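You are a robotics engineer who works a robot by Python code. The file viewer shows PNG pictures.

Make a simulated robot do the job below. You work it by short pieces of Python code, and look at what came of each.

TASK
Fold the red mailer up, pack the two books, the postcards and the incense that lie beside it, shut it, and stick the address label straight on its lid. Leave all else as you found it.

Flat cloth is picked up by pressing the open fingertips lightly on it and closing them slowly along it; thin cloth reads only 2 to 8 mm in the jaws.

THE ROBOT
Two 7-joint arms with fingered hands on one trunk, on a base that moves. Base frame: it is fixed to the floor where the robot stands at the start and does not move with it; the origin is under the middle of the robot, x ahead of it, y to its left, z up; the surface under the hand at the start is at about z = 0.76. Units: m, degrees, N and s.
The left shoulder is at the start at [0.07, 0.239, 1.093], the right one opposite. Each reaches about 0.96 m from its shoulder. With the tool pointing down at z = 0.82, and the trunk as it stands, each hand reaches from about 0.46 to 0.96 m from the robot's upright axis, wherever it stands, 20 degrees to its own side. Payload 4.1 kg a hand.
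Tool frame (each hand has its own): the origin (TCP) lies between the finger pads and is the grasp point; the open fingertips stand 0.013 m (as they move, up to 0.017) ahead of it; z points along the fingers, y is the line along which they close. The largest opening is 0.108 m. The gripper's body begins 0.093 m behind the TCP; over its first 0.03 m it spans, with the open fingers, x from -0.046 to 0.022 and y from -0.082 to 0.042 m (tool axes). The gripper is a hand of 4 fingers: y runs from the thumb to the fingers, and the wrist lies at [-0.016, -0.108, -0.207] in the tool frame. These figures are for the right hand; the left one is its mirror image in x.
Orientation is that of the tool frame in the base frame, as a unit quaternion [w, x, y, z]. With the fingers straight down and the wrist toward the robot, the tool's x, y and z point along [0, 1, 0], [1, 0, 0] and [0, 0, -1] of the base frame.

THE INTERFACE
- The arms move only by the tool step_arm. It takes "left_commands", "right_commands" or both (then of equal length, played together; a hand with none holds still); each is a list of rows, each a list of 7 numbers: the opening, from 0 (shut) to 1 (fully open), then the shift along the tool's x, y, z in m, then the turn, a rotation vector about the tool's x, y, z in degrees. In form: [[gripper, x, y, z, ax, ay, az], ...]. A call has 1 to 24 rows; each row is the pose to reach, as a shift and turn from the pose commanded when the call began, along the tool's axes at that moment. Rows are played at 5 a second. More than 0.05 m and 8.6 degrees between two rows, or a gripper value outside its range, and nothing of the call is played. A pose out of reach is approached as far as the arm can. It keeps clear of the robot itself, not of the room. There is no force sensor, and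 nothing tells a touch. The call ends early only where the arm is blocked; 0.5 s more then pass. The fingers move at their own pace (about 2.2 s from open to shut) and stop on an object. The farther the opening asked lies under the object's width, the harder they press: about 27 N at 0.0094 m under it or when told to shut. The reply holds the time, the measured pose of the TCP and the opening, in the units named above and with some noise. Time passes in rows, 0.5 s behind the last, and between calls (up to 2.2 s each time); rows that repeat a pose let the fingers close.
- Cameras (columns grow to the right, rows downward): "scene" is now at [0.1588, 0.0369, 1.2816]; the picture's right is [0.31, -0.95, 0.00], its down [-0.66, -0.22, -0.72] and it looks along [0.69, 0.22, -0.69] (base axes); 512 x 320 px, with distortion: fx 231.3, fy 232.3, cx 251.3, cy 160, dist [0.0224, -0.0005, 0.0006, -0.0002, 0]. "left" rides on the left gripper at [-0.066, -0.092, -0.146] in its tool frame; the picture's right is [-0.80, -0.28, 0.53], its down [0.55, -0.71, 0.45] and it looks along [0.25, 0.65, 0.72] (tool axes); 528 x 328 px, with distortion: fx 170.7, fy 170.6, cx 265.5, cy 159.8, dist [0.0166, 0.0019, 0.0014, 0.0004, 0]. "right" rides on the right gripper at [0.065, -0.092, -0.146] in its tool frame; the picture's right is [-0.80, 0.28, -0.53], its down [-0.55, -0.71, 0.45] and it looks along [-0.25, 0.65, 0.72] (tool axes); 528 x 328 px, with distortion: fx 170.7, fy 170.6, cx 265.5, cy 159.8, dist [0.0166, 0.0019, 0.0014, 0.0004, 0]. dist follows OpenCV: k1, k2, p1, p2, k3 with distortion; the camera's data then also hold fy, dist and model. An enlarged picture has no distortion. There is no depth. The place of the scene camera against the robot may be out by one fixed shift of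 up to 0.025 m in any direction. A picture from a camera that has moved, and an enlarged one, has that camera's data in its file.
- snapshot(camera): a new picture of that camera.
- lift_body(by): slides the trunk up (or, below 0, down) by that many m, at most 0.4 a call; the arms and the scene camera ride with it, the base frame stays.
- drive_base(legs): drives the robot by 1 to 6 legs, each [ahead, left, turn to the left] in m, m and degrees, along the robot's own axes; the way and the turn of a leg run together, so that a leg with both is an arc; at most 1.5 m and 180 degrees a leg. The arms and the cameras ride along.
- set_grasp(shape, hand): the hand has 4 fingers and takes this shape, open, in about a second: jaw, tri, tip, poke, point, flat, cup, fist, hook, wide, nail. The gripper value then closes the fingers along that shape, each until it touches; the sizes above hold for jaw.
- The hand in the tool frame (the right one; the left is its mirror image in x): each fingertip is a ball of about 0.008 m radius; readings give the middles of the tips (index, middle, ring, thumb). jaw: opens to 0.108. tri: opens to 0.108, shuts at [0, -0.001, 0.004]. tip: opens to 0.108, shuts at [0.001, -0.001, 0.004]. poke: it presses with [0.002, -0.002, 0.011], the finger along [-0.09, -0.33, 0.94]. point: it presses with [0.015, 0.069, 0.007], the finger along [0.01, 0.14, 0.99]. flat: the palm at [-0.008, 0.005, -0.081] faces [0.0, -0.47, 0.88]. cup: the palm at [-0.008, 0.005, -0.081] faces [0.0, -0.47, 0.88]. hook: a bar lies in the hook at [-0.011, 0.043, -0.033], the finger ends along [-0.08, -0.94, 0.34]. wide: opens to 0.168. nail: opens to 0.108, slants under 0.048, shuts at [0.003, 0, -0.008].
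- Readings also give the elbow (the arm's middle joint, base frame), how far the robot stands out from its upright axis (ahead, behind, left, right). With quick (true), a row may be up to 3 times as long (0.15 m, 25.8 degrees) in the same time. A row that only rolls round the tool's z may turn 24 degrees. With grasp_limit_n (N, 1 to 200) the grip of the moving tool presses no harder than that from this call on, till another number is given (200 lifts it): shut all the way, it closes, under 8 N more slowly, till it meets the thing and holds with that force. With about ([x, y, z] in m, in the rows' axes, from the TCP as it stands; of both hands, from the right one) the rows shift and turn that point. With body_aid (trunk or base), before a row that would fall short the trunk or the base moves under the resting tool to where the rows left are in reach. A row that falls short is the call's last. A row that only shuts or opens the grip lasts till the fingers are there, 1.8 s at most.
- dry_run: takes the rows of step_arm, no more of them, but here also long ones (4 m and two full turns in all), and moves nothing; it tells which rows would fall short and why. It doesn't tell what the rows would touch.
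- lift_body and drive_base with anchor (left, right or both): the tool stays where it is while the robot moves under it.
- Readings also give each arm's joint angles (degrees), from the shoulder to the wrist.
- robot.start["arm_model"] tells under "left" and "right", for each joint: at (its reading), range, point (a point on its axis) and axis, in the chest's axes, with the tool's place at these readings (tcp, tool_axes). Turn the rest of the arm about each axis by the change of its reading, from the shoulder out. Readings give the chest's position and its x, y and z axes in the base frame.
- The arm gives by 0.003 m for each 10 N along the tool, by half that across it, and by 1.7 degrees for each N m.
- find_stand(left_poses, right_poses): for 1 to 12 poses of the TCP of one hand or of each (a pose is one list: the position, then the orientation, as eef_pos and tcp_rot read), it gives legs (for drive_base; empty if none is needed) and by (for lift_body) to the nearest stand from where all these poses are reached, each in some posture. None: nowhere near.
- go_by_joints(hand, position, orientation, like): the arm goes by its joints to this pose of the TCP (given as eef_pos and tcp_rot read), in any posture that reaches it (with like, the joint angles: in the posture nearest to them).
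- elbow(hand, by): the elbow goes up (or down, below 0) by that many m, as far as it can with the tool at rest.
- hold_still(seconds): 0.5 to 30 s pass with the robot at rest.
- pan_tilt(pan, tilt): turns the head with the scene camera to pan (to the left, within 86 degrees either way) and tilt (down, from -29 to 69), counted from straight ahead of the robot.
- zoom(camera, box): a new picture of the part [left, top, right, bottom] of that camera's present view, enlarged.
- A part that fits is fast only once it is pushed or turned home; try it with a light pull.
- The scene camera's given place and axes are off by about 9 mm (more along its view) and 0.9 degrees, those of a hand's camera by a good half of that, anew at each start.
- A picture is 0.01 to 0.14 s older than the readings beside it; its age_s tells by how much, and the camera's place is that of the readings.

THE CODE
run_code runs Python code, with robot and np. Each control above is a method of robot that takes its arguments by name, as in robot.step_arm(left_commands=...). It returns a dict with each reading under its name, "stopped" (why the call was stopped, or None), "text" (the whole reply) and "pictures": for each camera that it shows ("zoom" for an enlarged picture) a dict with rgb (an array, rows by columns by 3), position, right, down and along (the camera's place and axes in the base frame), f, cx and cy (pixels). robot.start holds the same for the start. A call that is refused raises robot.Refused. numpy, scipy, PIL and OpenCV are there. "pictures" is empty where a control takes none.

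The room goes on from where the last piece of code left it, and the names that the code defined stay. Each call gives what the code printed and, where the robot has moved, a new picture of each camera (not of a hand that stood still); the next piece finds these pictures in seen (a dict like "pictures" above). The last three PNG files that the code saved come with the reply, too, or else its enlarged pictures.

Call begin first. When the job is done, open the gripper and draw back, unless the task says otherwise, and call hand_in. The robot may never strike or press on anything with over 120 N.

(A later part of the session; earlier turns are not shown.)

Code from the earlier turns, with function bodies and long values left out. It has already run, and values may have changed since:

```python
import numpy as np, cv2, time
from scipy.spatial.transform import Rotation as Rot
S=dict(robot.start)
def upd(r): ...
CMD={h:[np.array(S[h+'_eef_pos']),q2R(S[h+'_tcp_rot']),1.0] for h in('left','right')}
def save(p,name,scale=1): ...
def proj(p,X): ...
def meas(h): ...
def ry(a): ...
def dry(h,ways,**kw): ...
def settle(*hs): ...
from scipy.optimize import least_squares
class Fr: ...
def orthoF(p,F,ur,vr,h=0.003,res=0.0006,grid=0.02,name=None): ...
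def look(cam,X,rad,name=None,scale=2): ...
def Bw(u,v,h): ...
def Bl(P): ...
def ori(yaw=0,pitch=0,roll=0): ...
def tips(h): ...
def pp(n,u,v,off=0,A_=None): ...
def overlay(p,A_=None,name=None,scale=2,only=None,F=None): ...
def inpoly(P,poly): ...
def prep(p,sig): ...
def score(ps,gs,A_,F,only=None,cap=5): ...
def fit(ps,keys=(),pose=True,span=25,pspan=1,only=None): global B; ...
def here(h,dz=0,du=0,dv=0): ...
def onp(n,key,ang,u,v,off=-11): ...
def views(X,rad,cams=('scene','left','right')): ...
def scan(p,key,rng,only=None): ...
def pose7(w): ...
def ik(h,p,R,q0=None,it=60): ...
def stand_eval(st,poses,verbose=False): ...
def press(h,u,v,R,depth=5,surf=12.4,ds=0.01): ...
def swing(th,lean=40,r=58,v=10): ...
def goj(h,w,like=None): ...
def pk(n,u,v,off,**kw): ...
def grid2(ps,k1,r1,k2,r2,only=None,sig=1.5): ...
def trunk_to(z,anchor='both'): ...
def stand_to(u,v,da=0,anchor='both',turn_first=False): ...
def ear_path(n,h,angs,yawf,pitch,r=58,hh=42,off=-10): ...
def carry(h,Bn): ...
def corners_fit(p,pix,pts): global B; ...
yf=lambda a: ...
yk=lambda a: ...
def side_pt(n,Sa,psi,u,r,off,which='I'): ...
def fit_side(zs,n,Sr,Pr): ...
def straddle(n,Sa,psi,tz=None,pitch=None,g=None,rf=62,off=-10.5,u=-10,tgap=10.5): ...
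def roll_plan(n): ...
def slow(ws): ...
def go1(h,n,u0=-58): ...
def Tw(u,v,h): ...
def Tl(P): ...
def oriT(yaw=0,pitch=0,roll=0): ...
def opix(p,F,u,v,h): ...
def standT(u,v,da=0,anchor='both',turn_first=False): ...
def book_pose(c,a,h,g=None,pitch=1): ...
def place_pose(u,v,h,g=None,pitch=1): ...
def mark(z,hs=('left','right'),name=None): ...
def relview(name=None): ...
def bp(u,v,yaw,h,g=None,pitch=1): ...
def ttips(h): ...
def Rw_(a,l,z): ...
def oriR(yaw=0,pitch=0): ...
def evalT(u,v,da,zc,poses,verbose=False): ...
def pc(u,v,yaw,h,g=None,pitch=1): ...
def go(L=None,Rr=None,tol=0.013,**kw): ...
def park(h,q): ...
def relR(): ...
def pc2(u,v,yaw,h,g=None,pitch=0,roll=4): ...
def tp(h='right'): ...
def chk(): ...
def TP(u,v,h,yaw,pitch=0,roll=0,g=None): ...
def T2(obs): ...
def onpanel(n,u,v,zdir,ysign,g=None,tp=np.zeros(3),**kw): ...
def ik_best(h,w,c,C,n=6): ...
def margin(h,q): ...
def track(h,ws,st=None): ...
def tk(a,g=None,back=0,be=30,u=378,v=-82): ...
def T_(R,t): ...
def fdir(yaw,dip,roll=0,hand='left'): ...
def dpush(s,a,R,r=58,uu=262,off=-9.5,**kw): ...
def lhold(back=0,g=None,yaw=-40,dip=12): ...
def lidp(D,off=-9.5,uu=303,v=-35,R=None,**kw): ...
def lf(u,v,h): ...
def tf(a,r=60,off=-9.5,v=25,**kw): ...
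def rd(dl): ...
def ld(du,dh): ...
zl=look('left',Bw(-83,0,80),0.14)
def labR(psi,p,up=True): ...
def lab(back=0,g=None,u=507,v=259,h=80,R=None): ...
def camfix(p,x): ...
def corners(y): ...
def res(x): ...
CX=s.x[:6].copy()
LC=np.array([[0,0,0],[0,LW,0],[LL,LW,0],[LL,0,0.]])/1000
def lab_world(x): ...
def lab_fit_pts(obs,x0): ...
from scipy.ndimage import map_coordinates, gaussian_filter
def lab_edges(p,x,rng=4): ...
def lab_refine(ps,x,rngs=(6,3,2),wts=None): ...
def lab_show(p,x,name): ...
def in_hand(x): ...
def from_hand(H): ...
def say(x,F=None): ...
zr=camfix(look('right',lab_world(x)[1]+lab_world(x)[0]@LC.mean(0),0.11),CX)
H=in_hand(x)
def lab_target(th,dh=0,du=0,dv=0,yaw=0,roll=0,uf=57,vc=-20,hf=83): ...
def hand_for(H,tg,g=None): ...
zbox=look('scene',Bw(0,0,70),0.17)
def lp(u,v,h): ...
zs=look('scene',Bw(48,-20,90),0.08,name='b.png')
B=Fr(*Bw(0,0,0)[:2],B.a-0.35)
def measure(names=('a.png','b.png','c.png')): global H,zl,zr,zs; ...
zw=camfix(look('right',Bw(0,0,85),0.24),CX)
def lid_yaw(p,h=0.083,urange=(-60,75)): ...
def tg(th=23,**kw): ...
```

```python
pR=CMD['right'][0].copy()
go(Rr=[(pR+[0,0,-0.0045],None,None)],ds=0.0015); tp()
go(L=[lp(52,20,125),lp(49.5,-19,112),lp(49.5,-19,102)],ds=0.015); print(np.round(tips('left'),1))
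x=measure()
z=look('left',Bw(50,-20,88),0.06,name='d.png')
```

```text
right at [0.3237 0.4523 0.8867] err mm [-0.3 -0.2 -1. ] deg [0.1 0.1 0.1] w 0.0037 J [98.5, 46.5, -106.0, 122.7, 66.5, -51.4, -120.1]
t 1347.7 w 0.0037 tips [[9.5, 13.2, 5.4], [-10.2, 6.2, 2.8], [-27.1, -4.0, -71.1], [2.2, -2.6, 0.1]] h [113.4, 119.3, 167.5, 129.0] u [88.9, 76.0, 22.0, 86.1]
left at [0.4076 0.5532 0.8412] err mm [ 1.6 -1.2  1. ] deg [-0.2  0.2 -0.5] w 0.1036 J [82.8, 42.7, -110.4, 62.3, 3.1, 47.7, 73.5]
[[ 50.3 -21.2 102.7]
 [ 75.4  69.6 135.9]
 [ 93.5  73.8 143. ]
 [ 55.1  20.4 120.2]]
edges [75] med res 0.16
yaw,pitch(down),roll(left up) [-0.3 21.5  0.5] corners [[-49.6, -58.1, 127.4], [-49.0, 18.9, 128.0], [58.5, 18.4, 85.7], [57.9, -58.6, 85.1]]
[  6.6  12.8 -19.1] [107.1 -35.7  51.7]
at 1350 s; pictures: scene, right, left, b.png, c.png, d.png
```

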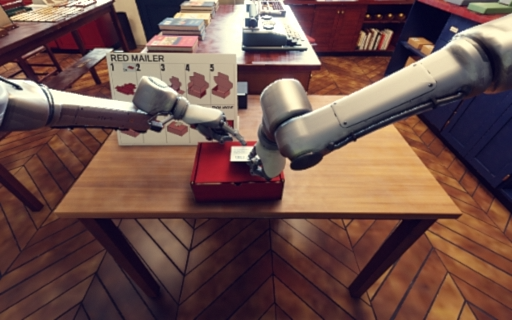

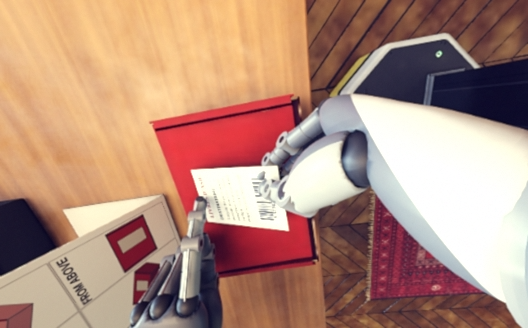

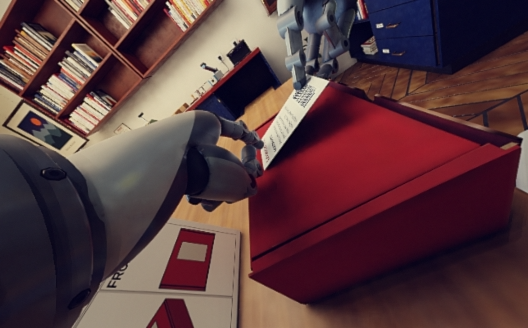

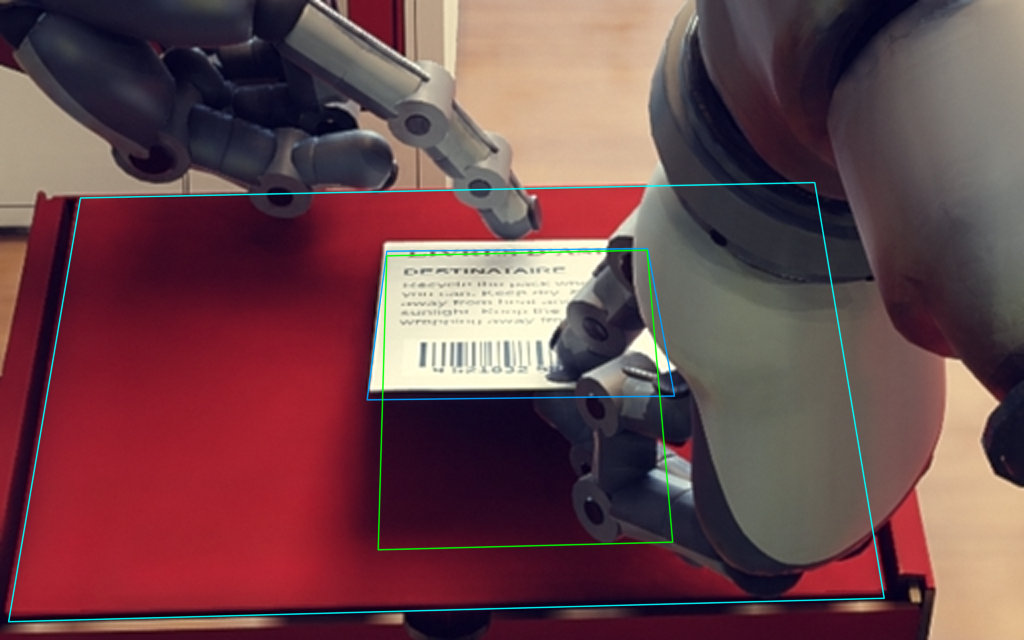

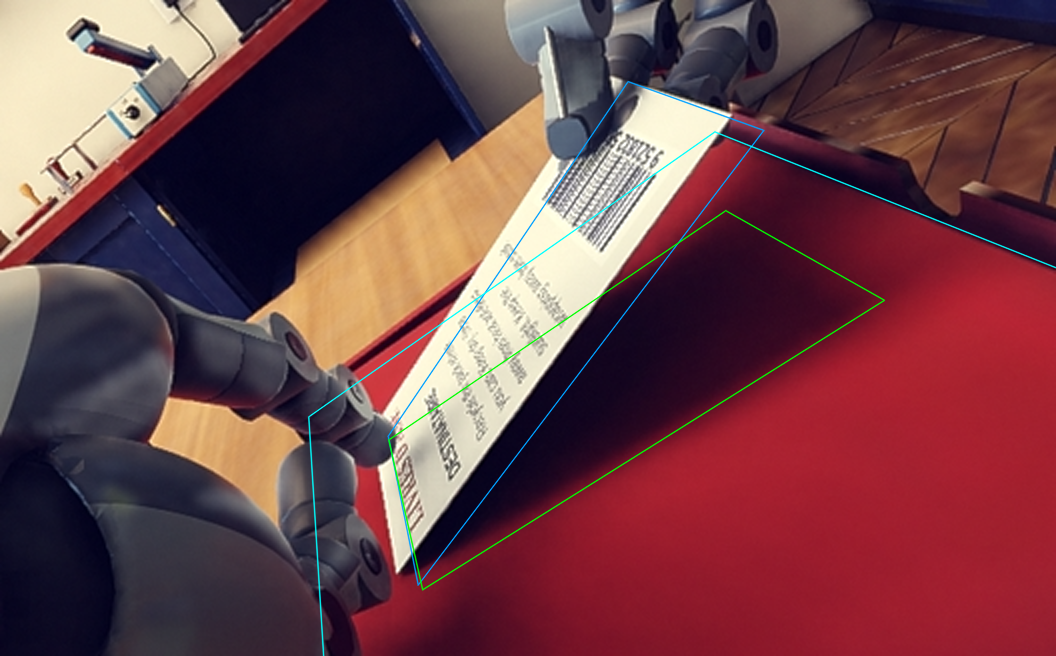

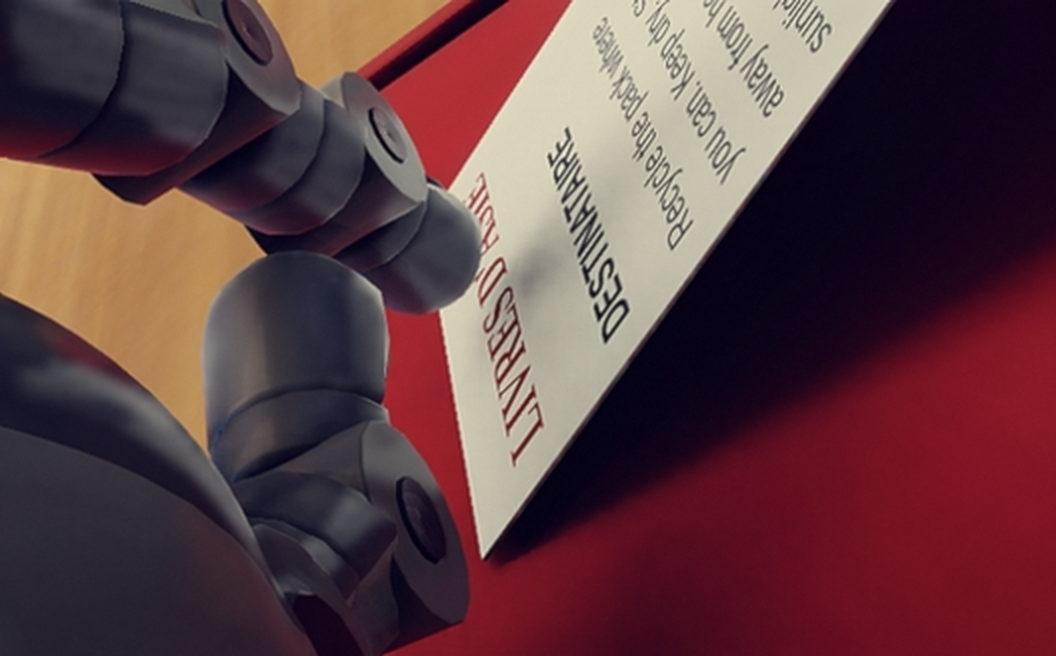

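```python
for hh in (99,97,95.5,94.5):
    go(L=[lp(49.5,-19,hh)],quiet=True); p,R=meas('left'); e=(p-CMD['left'][0])*1000
    print(hh,np.round(e,1),np.round(tips('left')[0],1),S['left_fingertips'][0])
tp()
x=measure()
z=look('left',Bw(50,-20,88),0.06,name='d.png')
```

```text
99 [ 1.4 -0.4 -0.6] [ 50.3 -20.4  98. ] [-0.0151, 0.0683, -0.0002]
97 [-0.1  0.5  1.4] [ 49.  -19.2  98. ] [-0.0151, 0.0683, -0.0002]
95.5 [ 0.7 -1.3  1.2] [ 49.4 -21.1  96.3] [-0.0151, 0.0683, -0.0002]
94.5 [ 0.6 -0.1  1.3] [ 49.6 -19.8  95.7] [-0.0151, 0.0683, -0.0002]
t 1352.8 w 0.0032 tips [[9.5, 13.2, 5.4], [-10.2, 6.2, 2.8], [-27.1, -4.0, -71.1], [2.1, -1.3, 0.7]] h [113.7, 119.4, 167.8, 127.7] u [88.8, 75.9, 21.9, 85.8]
edges [71] med res 0.21
yaw,pitch(down),roll(left up) [-0.3 21.7 -0.5] corners [[-49.7, -58.2, 127.9], [-49.5, 18.8, 127.3], [57.8, 18.2, 84.6], [57.6, -58.8, 85.2]]
[  6.6  12.4 -19.3] [106.2 -35.6  51.4]
at 1353 s; pictures: scene, left, b.png, c.png, d.png
```

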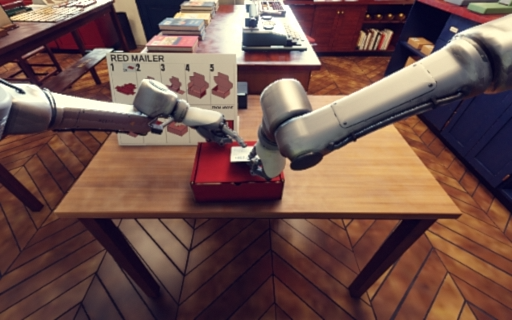

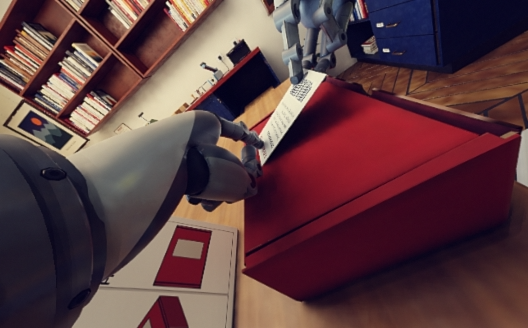

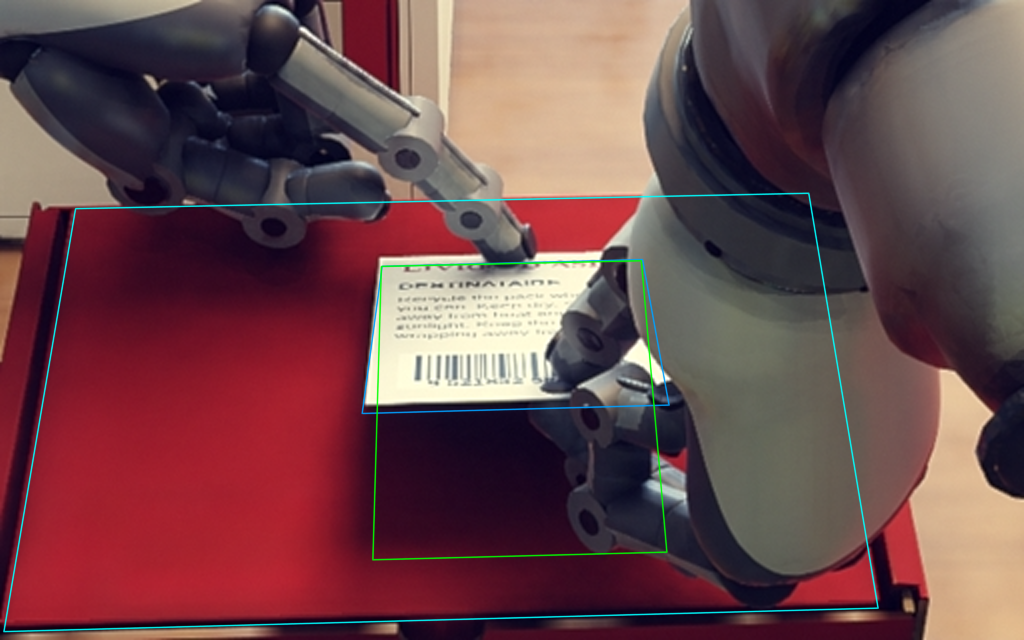

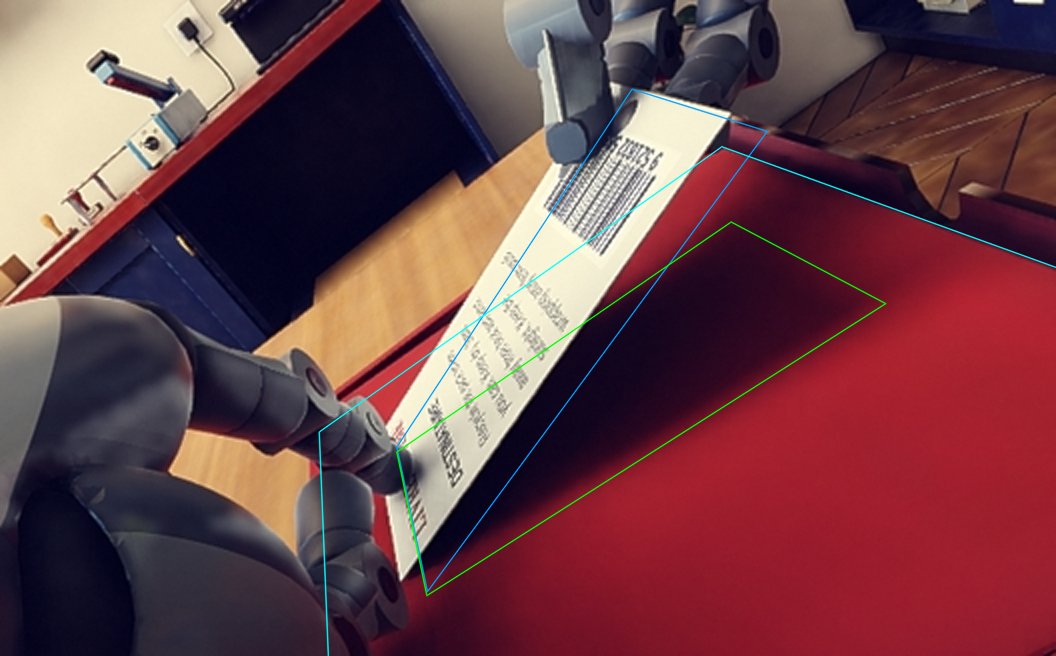

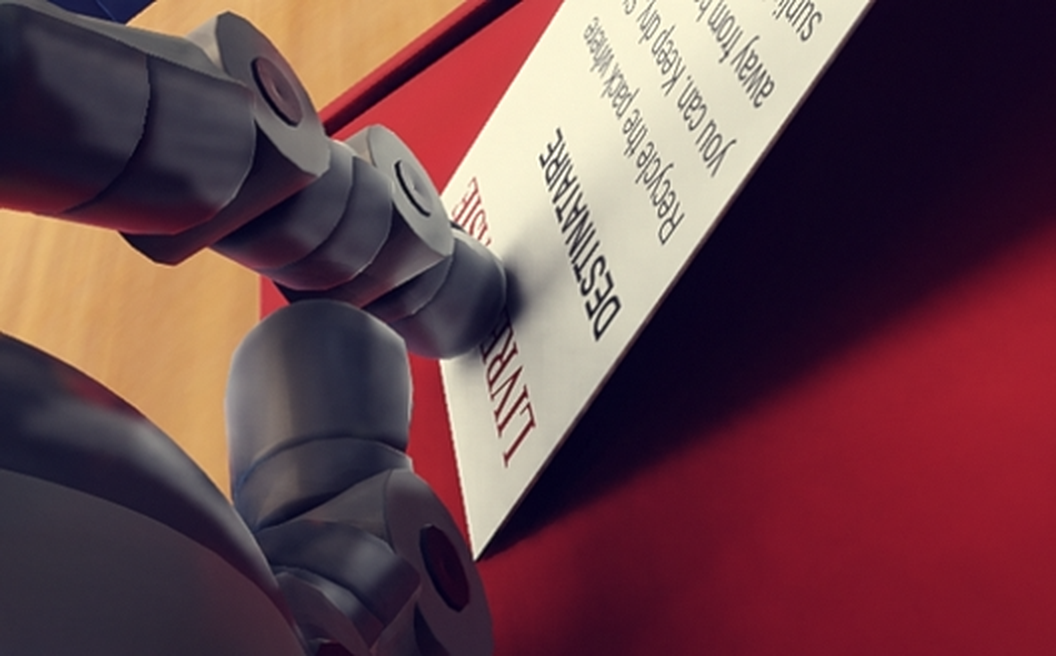

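```python
go(L=[lp(49.5,-19,93.0)]); print(np.round(tips('left')[0],1),S['left_fingertips'][0])
go(L=[lp(49.5,-19,93.0),lp(49.5,-19,92.7),lp(49.5,-19,92.4)],Rr=[(None,None,0.05),(None,None,0.08),(None,None,0.11)]); upd(robot.hold_still(seconds=0.7)); tp(); print(np.round(tips('left')[0],1),np.round(tips('right'),1))
x=measure()
```

```text
left at [0.4062 0.554  0.833 ] err mm [ 0.2 -0.4  1.8] deg [-0.4  0.3 -0.5] w 0.1035 J [81.8, 42.4, -110.1, 61.8, 3.2, 47.6, 72.8]
[ 50.2 -20.6  95.7] [-0.0141, 0.0692, -0.0009]
left at [0.4067 0.554  0.8319] err mm [ 0.7 -0.4  1.3] deg [-0.4  0.3 -0.5] w 0.0 J [81.7, 42.3, -110.0, 61.7, 3.3, 47.7, 72.8]
right at [0.3236 0.4524 0.8867] err mm [-0.4 -0.1 -1. ] deg [-0.1  0.   0. ] w 0.0105 J [99.6, 46.9, -105.6, 123.0, 68.1, -51.6, -120.8]
t 1355.8 w 0.0105 tips [[9.3, 16.7, 5.9], [-10.1, 11.2, 2.2], [-27.1, -4.0, -71.1], [2.3, -5.7, 0.2]] h [110.4, 115.6, 167.7, 131.6] u [87.6, 73.7, 21.8, 87.1]
[ 50.  -20.5  93.6] [[-33.5 -48.7 110.4]
 [-46.9 -34.  115.6]
 [-99.6 -53.7 167.7]
 [-33.5 -37.1 131.6]]
edges [71] med res 0.17
yaw,pitch(down),roll(left up) [-0.3 20.3 -0.4] corners [[-50.8, -58.3, 125.2], [-50.6, 18.7, 124.7], [57.7, 18.2, 84.6], [57.5, -58.8, 85.2]]
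[  5.9  14.9 -18.5] [106.9 -36.6  50.2]
at 1356 s; pictures: scene, right, a.png, b.png, c.png
```

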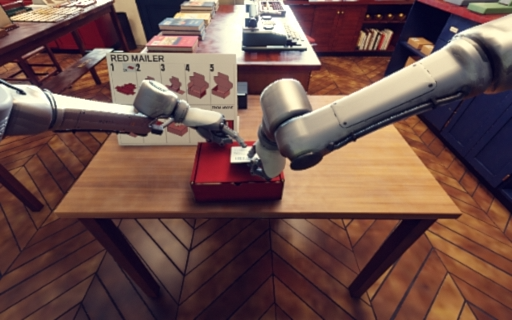

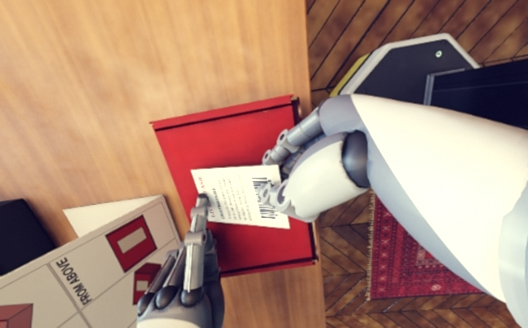

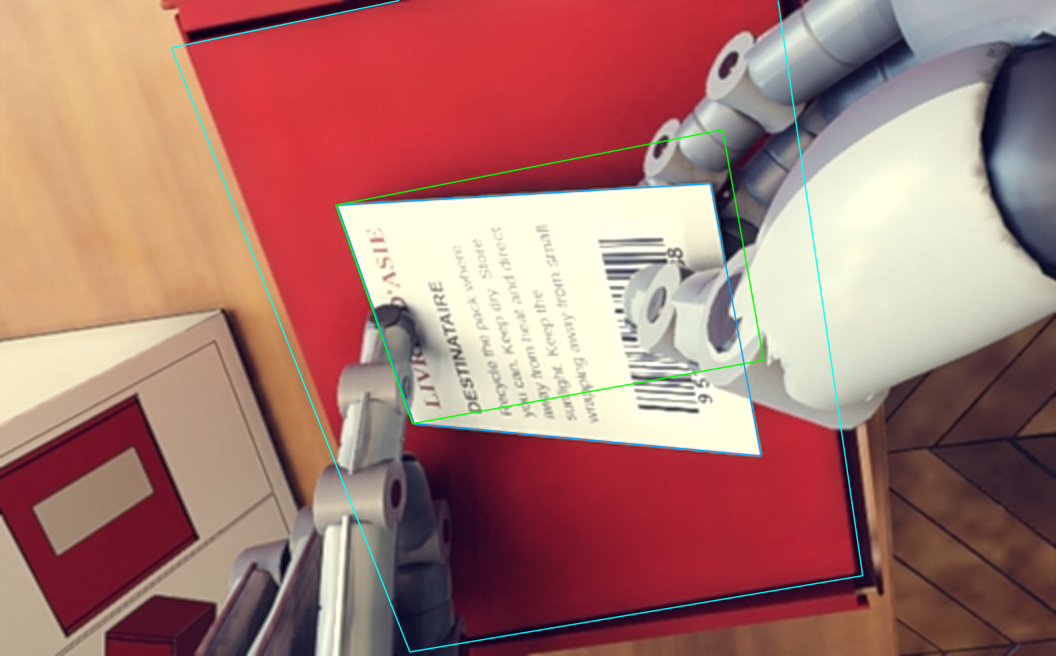

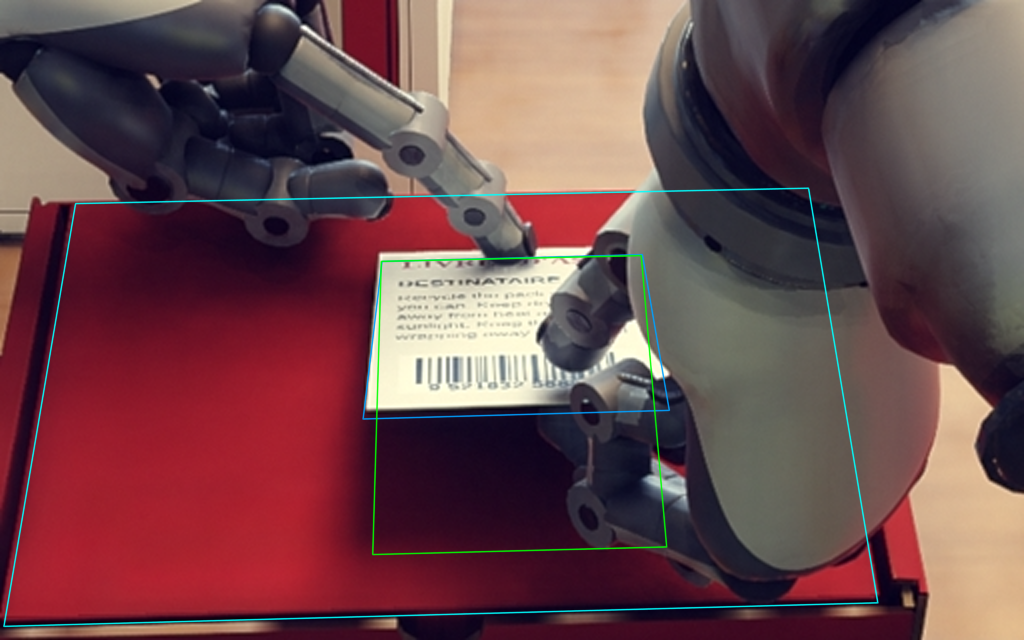

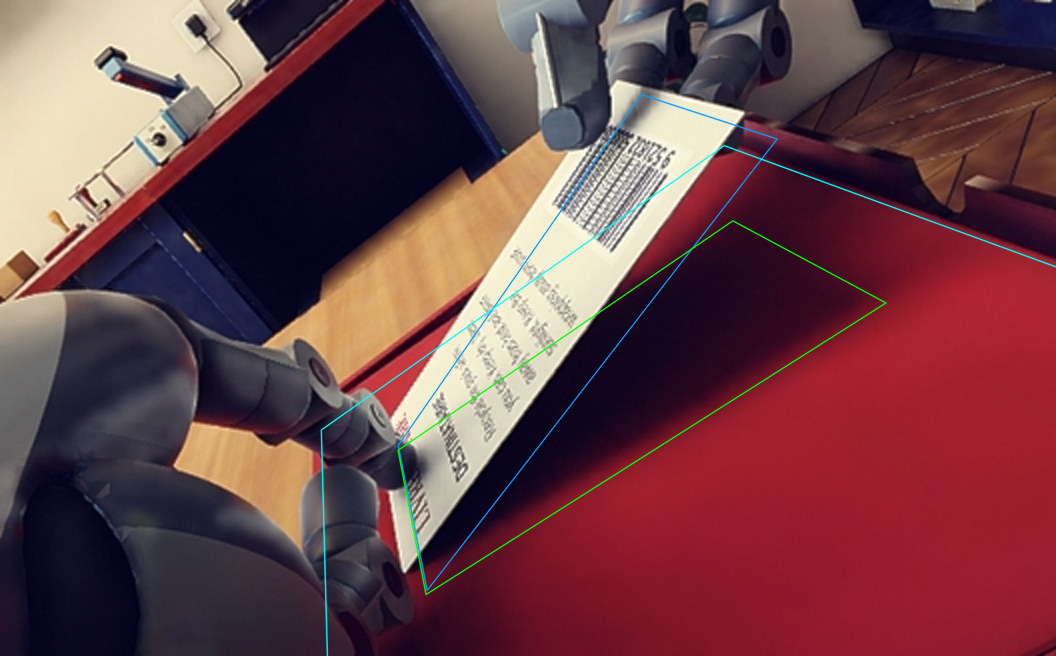

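```python
pR=CMD['right'][0].copy(); du=B.R@np.array([-1,0,0.])/1000
go(L=[lp(49.5,-19,hh) for hh in (92.2,92,91.8,91.6)],Rr=[(pR+du*d,None,None) for d in (3,6,9,12)]); 
x=measure(('a.png','b.png','c.png')) if False else None
zr=camfix(look('right',Bw(0,-20,100),0.15),CX); x=lab_refine([zr],np.r_[Bw(-52,-58.3,121),Rot.from_matrix(B.R@ry(18)).as_rotvec()],(8,4,2)); say(x)
if abs(Rot.from_matrix(B.R.T@lab_world(x)[0]).as_euler('ZYX',degrees=True)[0])<1.5:
    go(L=[lp(49.5,-19,hh) for hh in (91.4,91.2,91,90.6,90.2,90,89.5,89.5)],Rr=[(pR+du*d,None,None) for d in (15,18,21,24,27,30,35,42)])
    upd(robot.hold_still(seconds=1.0))
print(np.round(tips('left')[0],1))
zr=camfix(look('right',Bw(0,-20,85),0.15,name='a.png'),CX); zs=look('scene',Bw(0,-20,85),0.14,name='b.png'); zl=look('left',Bw(0,-20,85),0.13,name='c.png')
```

```text
left at [0.4072 0.5536 0.8318] err mm [ 1.2 -0.8  2. ] deg [-0.6  0.2 -0.4] w 0.1036 J [81.6, 42.3, -109.9, 61.8, 3.3, 47.6, 72.7]
right at [0.3109 0.4506 0.888 ] err mm [-1.4  0.5  0.3] deg [-0.1  0.   0. ] w 0.0106 J [99.4, 47.4, -105.6, 125.2, 66.6, -52.4, -118.7]
edges [72] med res 0.19
yaw,pitch(down),roll(left up) [-0.1 17.8 -0.5] corners [[-53.4, -58.8, 120.4], [-53.4, 18.2, 119.9], [56.6, 17.9, 84.6], [56.6, -59.1, 85.2]]
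left at [0.4071 0.5534 0.8289] err mm [ 1.1 -1.   1.2] deg [-0.5  0.2 -0.5] w 0.1036 J [81.4, 42.1, -110.0, 61.3, 3.4, 47.9, 72.5]
right at [0.2815 0.4438 0.8878] err mm [-1.4 -0.1  0.1] deg [-0.  -0.1  0.1] w 0.0123 J [99.0, 48.4, -105.5, 130.4, 63.1, -54.5, -113.9]
[ 50.4 -19.3  90.4]
at 1360 s; pictures: scene, right, left, a.png, b.png, c.png
```

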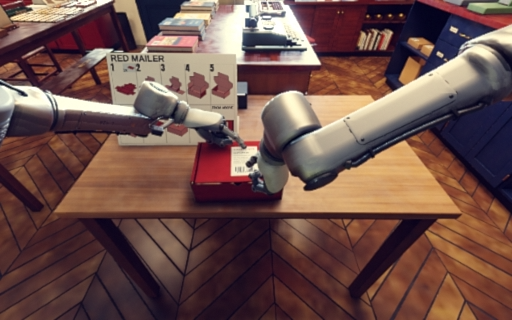

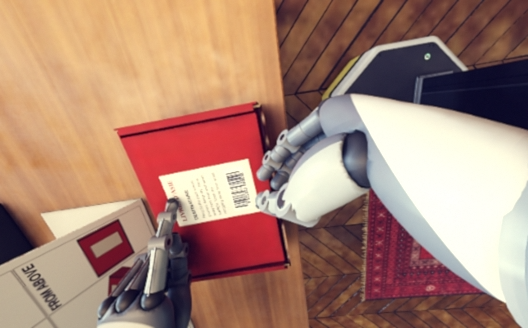

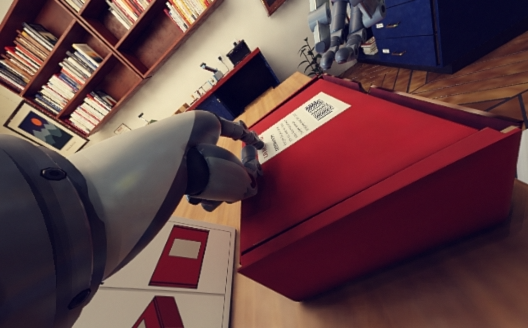

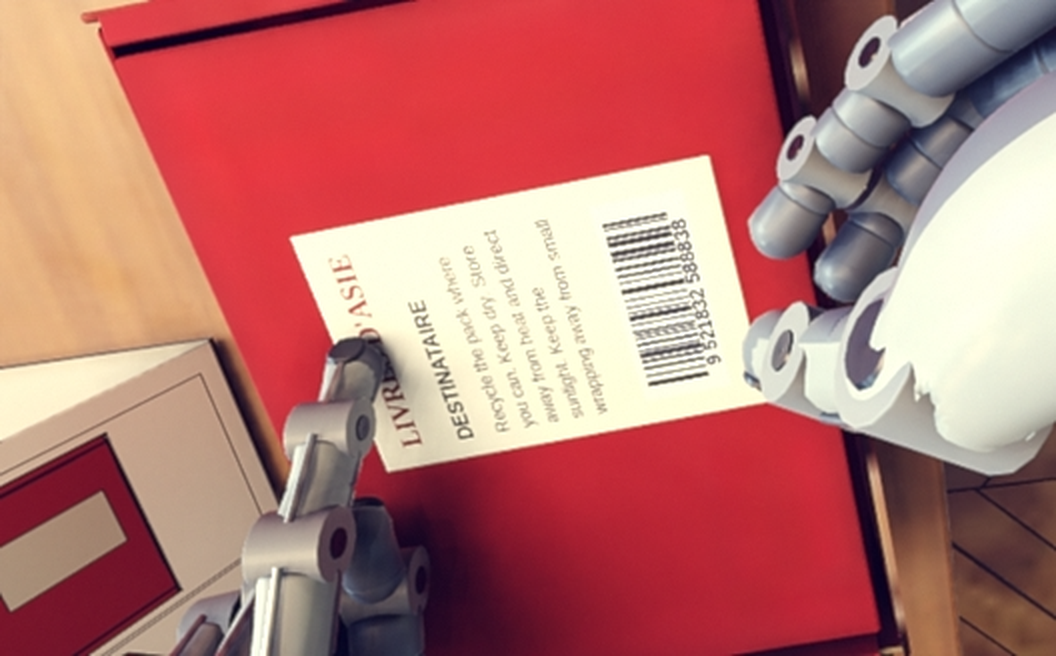

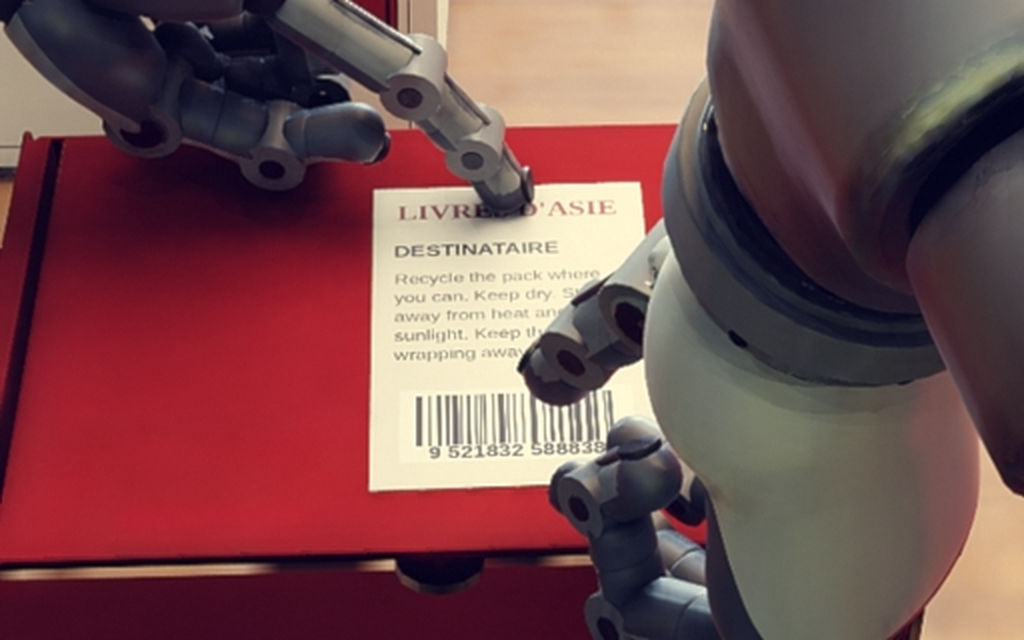

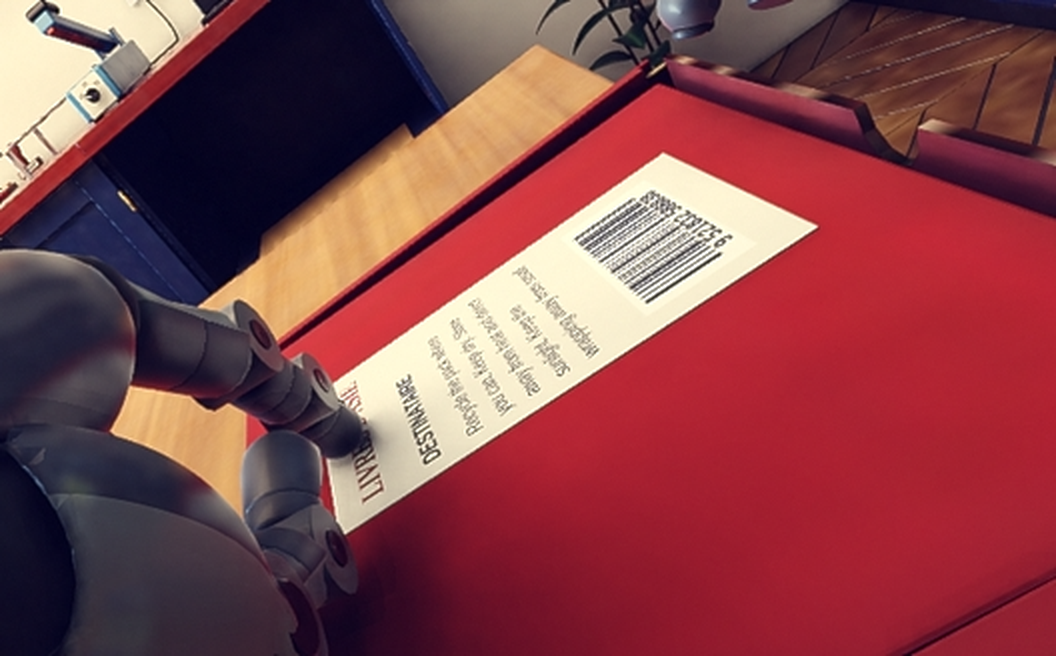

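```python
pR=CMD['right'][0].copy()
go(Rr=[(pR+B.R@[0,-0.03,0.05],None,0.3),(pR+B.R@[0.06,-0.20,0.09],None,0.3)],ds=0.025)
def hl(u): return 91.7-(48-u)*0.04
def dab(u,v,depth=5,hold=0.8):
    go(L=[lp(u,v,hl(u)+9),lp(u,v,hl(u)+1),lp(u,v,hl(u)-depth/2),lp(u,v,hl(u)-depth)],ds=0.02,quiet=True)
    upd(robot.hold_still(seconds=hold)); p,R=meas('left'); e=(p-CMD['left'][0])*1000
    print((u,v),'arm give',np.round(e[2],1),'tip h',np.round(tips('left')[0][2],1),'deg',np.round(np.degrees(np.linalg.norm(Rot.from_matrix(R@CMD['left'][1].T).as_rotvec())),1))
    go(L=[lp(u,v,hl(u)+9)],ds=0.02,quiet=True)
go(L=[lp(49.5,-19,87)]); upd(robot.hold_still(seconds=1.0)); go(L=[lp(49.5,-19,101)],quiet=True)
for u in (2,26,-22,-46): dab(u,-19)
zs=look('scene',Bw(0,-20,85),0.16,name='b.png')
```

```text
right at [0.38   0.2585 0.9794] err mm [-2.4 -1.9  1.7] deg [ 0.1 -0.   0. ] w 0.0337 J [105.7, 74.9, -105.7, 124.1, 90.1, -51.6, -156.1]
left at [0.4053 0.554  0.8274] err mm [-0.7 -0.4  2.2] deg [-0.9  0.  -0.3] w 0.0 J [80.9, 41.9, -109.8, 60.9, 3.6, 48.1, 72.1]
(2, -19) arm give 3.9 tip h 89.7 deg 1.1
(26, -19) arm give 3.8 tip h 91.0 deg 1.0
(-22, -19) arm give 2.7 tip h 87.8 deg 1.0
(-46, -19) arm give 2.9 tip h 87.5 deg 1.1
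at 1377 s; pictures: scene, right, left, b.png
```

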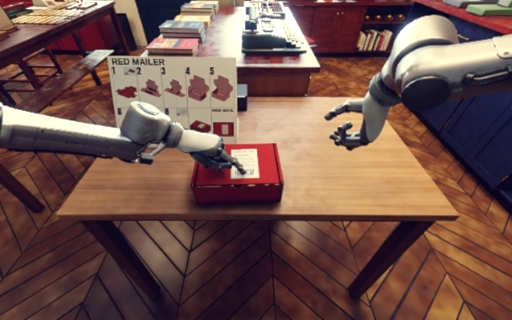

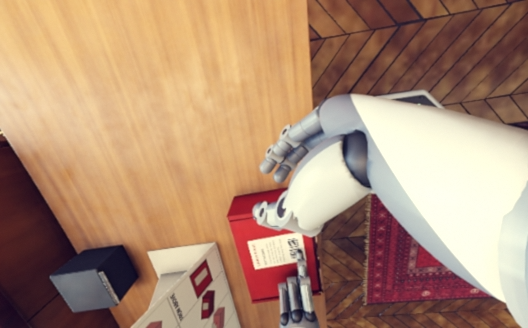

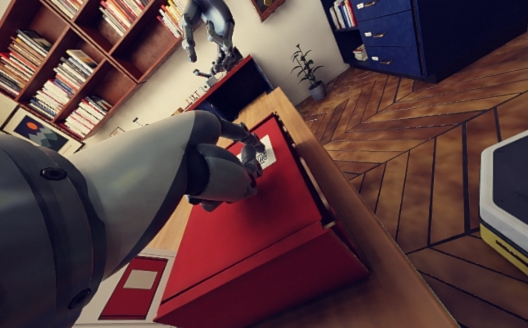

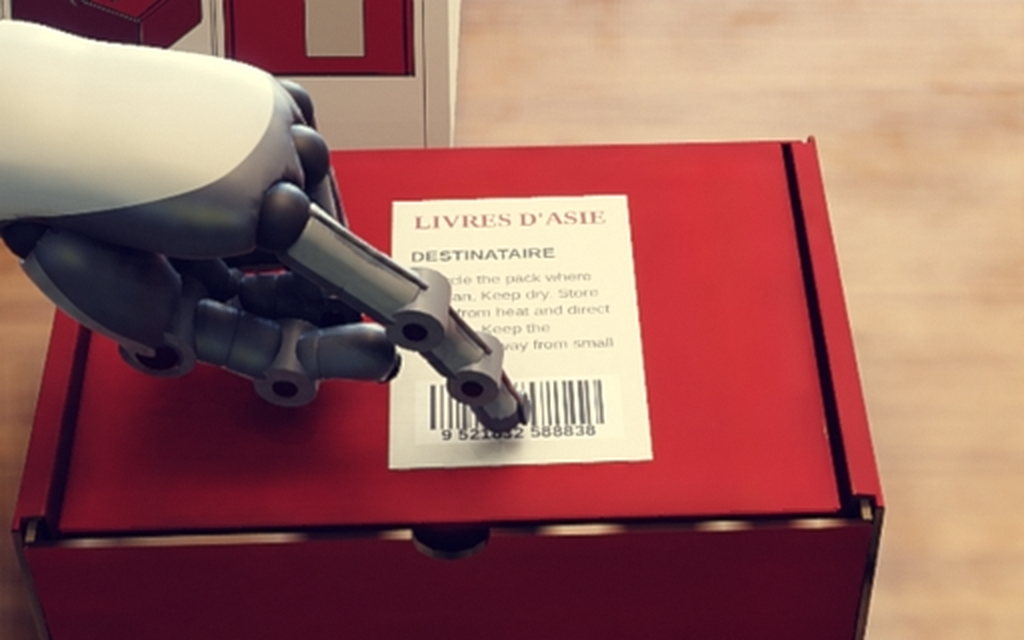

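```python
RDL=ori(-90,8,0)
r=dry('left',[lp(-46,-19,110),lp(-46,8,85),lp(50,8,85),lp(50,-48,85),lp(-46,-48,85)])
if 'every row' not in r['text']: RDL=ori(-90,18,0)
go(L=[lp(-46,-19,108)],quiet=True)
for u in (-46,-22,2,26,50): dab(u,8,6)
for u in (50,26,2,-22,-46): dab(u,-47,6)
dab(2,-19,8,2.0)
go(L=[lp(2,120,160)],ds=0.03)
zbox=look('scene',Bw(0,0,70),0.17)
orthoF(zbox,B,(-0.11,0.11),(-0.14,0.14),h=0.084,res=0.0003,name='a.png')
x1=lab_refine([zbox],np.r_[Bw(-55,-58,82),Rot.from_matrix(B.R@ry(-1.5)).as_rotvec()],(8,4,2)); say(x1); print(lid_yaw(zbox))
```

```text
every row is in reach
left fingertips at the last pose, as now bent (base frame): [[0.317, 0.444, 0.843], [0.325, 0.527, 0.893], [0.341, 0.534, 0.901], [0.313, 0.478, 0.869]]
(-46, 8) arm give 3.0 tip h 86.7 deg 1.4
(-22, 8) arm give 4.5 tip h 88.0 deg 1.3
(2, 8) arm give 4.8 tip h 89.0 deg 1.2
(26, 8) arm give 4.4 tip h 90.9 deg 1.2
(50, 8) arm give 4.0 tip h 90.9 deg 1.1
(50, -47) arm give 3.8 tip h 90.3 deg 1.4
(26, -47) arm give 3.6 tip h 88.8 deg 1.3
(2, -47) arm give 3.2 tip h 88.8 deg 1.2
(-22, -47) arm give 3.9 tip h 88.3 deg 1.2
(-46, -47) arm give 5.2 tip h 88.6 deg 1.3
(2, -19) arm give 5.9 tip h 88.3 deg 1.5
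left at [0.332  0.6823 0.9099] err mm [ 1.1 -1.3  0.2] deg [-0.1  0.3 -0.5] w 0.0 J [92.4, 61.4, -118.1, 76.8, -7.5, 51.4, 78.7]
edges [96] med res 0.21
yaw,pitch(down),roll(left up) [ 0.6 -1.6 -0. ] corners [[-59.1, -58.9, 86.1], [-59.9, 18.1, 86.1], [55.6, 19.3, 89.3], [56.4, -57.7, 89.3]]
{'left': (np.float64(114.1), np.float64(0.41), 45), 'right': (np.float64(-114.4), np.float64(-0.23), 45)}
at 1414 s; pictures: scene, left, a.png
```

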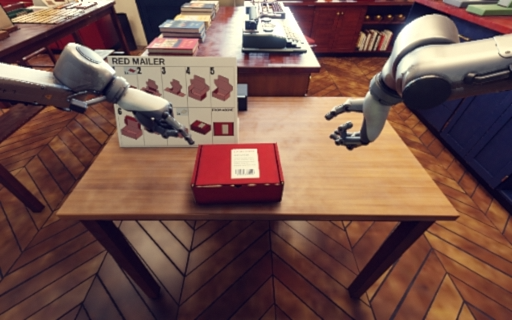

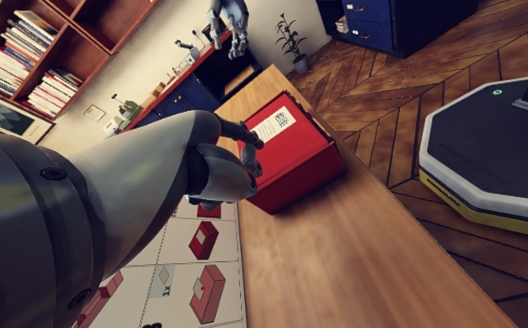

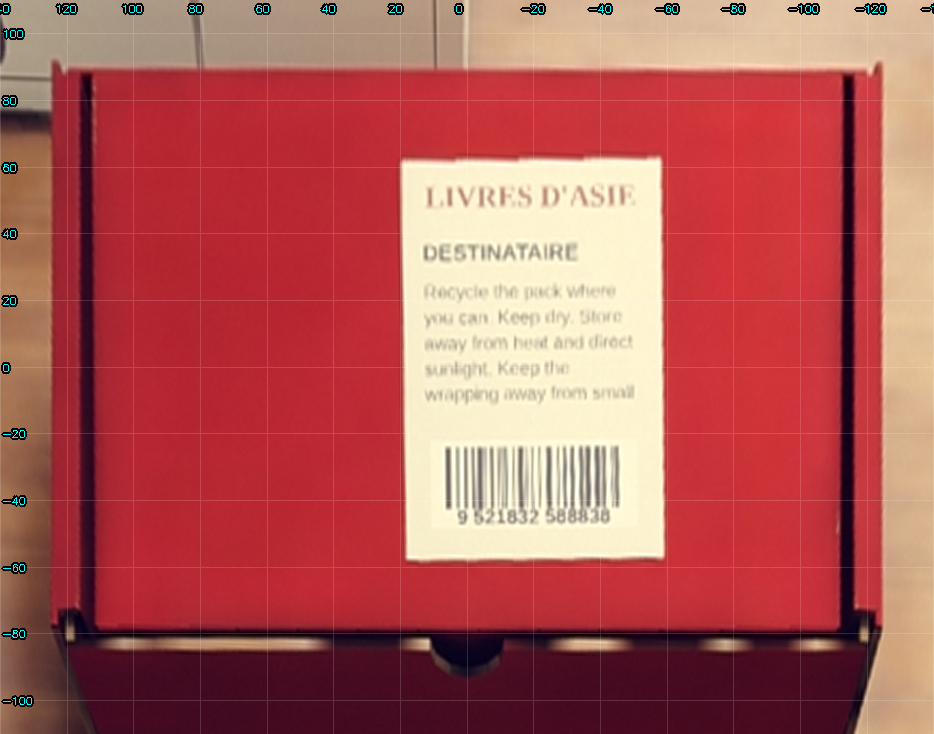

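```python
go(L=[lp(6,-19,110),lp(6,-19,93),lp(6,-19,hl(6)-2.5)],ds=0.025,quiet=True); print(np.round(tips('left')[0],1))
go(L=[lp(-6,-19,hl(-6)-2.5)],ds=0.003,quiet=True); print(np.round(tips('left')[0],1))
go(L=[lp(-6,-19,105),lp(2,120,160)],ds=0.025)
zbox2=look('scene',Bw(0,0,70),0.17)
orthoF(zbox2,B,(-0.11,0.11),(-0.14,0.14),h=0.084,res=0.0003,name='a.png')
x2=lab_refine([zbox2],x1,(8,4,2)); say(x2); print(lid_yaw(zbox2))
```

```text
[  5.3 -21.   90.2]
[ -6.6 -19.4  88.9]
left at [0.3318 0.6833 0.9095] err mm [ 0.9 -0.3 -0.2] deg [-0.2  0.3 -0.5] w 0.1036 J [90.9, 61.5, -116.4, 76.5, -8.9, 51.3, 79.2]
edges [96] med res 0.19
yaw,pitch(down),roll(left up) [ 0.6 -1.6  0.1] corners [[-59.2, -58.8, 86.2], [-60.1, 18.2, 86.3], [55.4, 19.5, 89.5], [56.2, -57.5, 89.3]]
{'left': (np.float64(114.2), np.float64(0.38), 45), 'right': (np.float64(-114.2), np.float64(-0.24), 45)}
at 1420 s; pictures: scene, left, a.png
```

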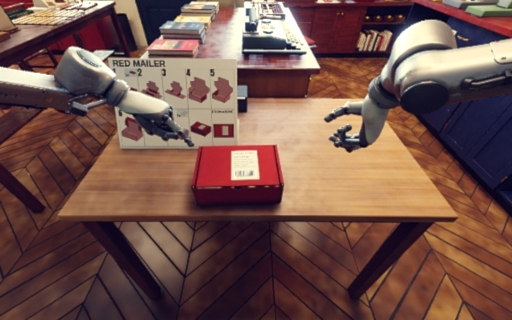

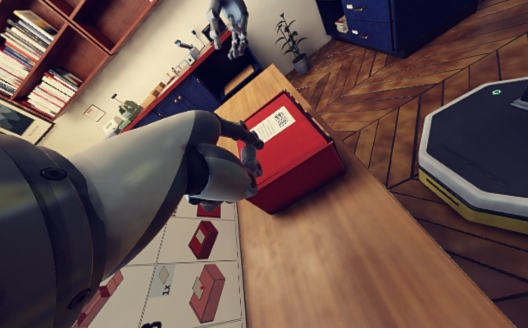

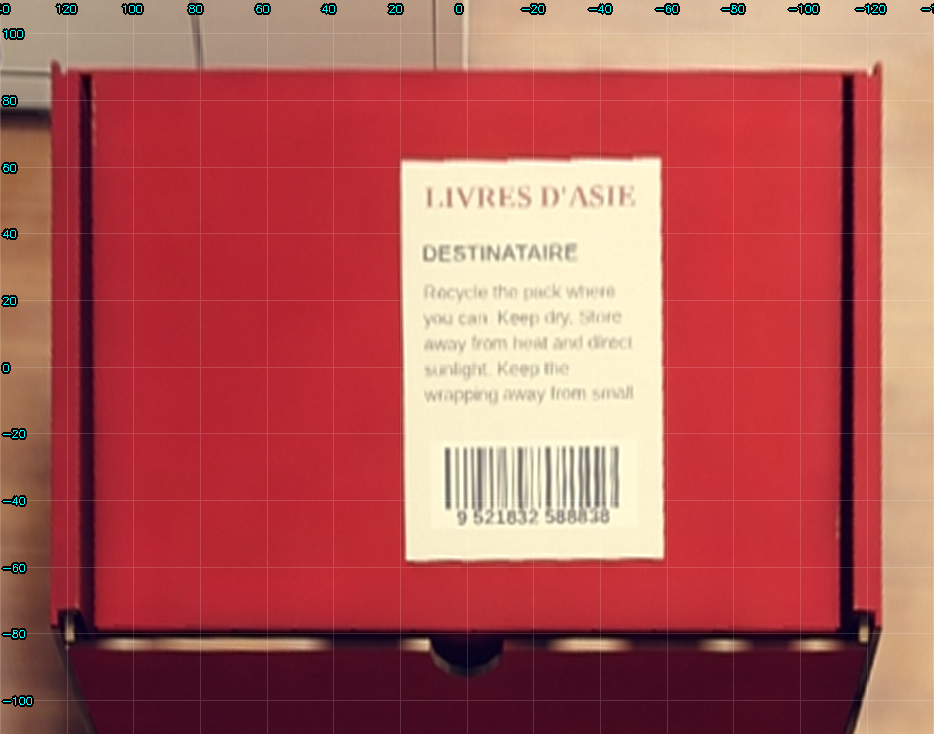

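```python
go(L=[lp(-20,230,220)],Rr=[(CMD['right'][0]+[0,0,0.03],None,1.0)],ds=0.03)
upd(robot.set_grasp(shape='jaw',hand='left')); CMD['left'][2]=1; settle('left','right')
upd(robot.drive_base(legs=[[-0.15,0,0]])); settle('left','right')
upd(robot.hold_still(seconds=15))
print(np.round(Bl(CMD['left'][0])),np.round(Bl(CMD['right'][0])),S['left_grip_width'],S['right_grip_width'])
zf=look('scene',Tw(280,280,90),0.45); im=cv2.resize(zf['rgb'],None,fx=2,fy=2,interpolation=cv2.INTER_CUBIC)
for P in [Tw(287,262,2),Tw(446,262,265),Tw(531.5,224,74),Tw(475.5,258,3)]:
    uv=proj(zf,P)[0]*2+.5; cv2.circle(im,tuple(int(round(k)) for k in uv),6,(0,255,255),1,cv2.LINE_AA)
save(im,'a.png')
z=look('scene',Bw(0,0,60),0.18); overlay(z,name='b.png',only=['D','F'])
```

```text
left at [0.2891 0.7869 0.9707] err mm [2.1 0.1 1. ] deg [-0.1  0.3 -0.6] w 0.1036 J [94.7, 72.9, -118.8, 74.9, -10.6, 63.9, 76.5]
right at [0.3811 0.2602 1.0089] err mm [-1.3 -0.2  1.2] deg [ 0.   0.1 -0.1] w 0.0828 J [106.7, 75.4, -104.5, 123.8, 92.3, -53.2, -157.2]
[-153.  305.  212.] [-171. -230.  250.] 0.1059 0.1051
at 1440 s; pictures: scene, right, left, a.png, b.png
```

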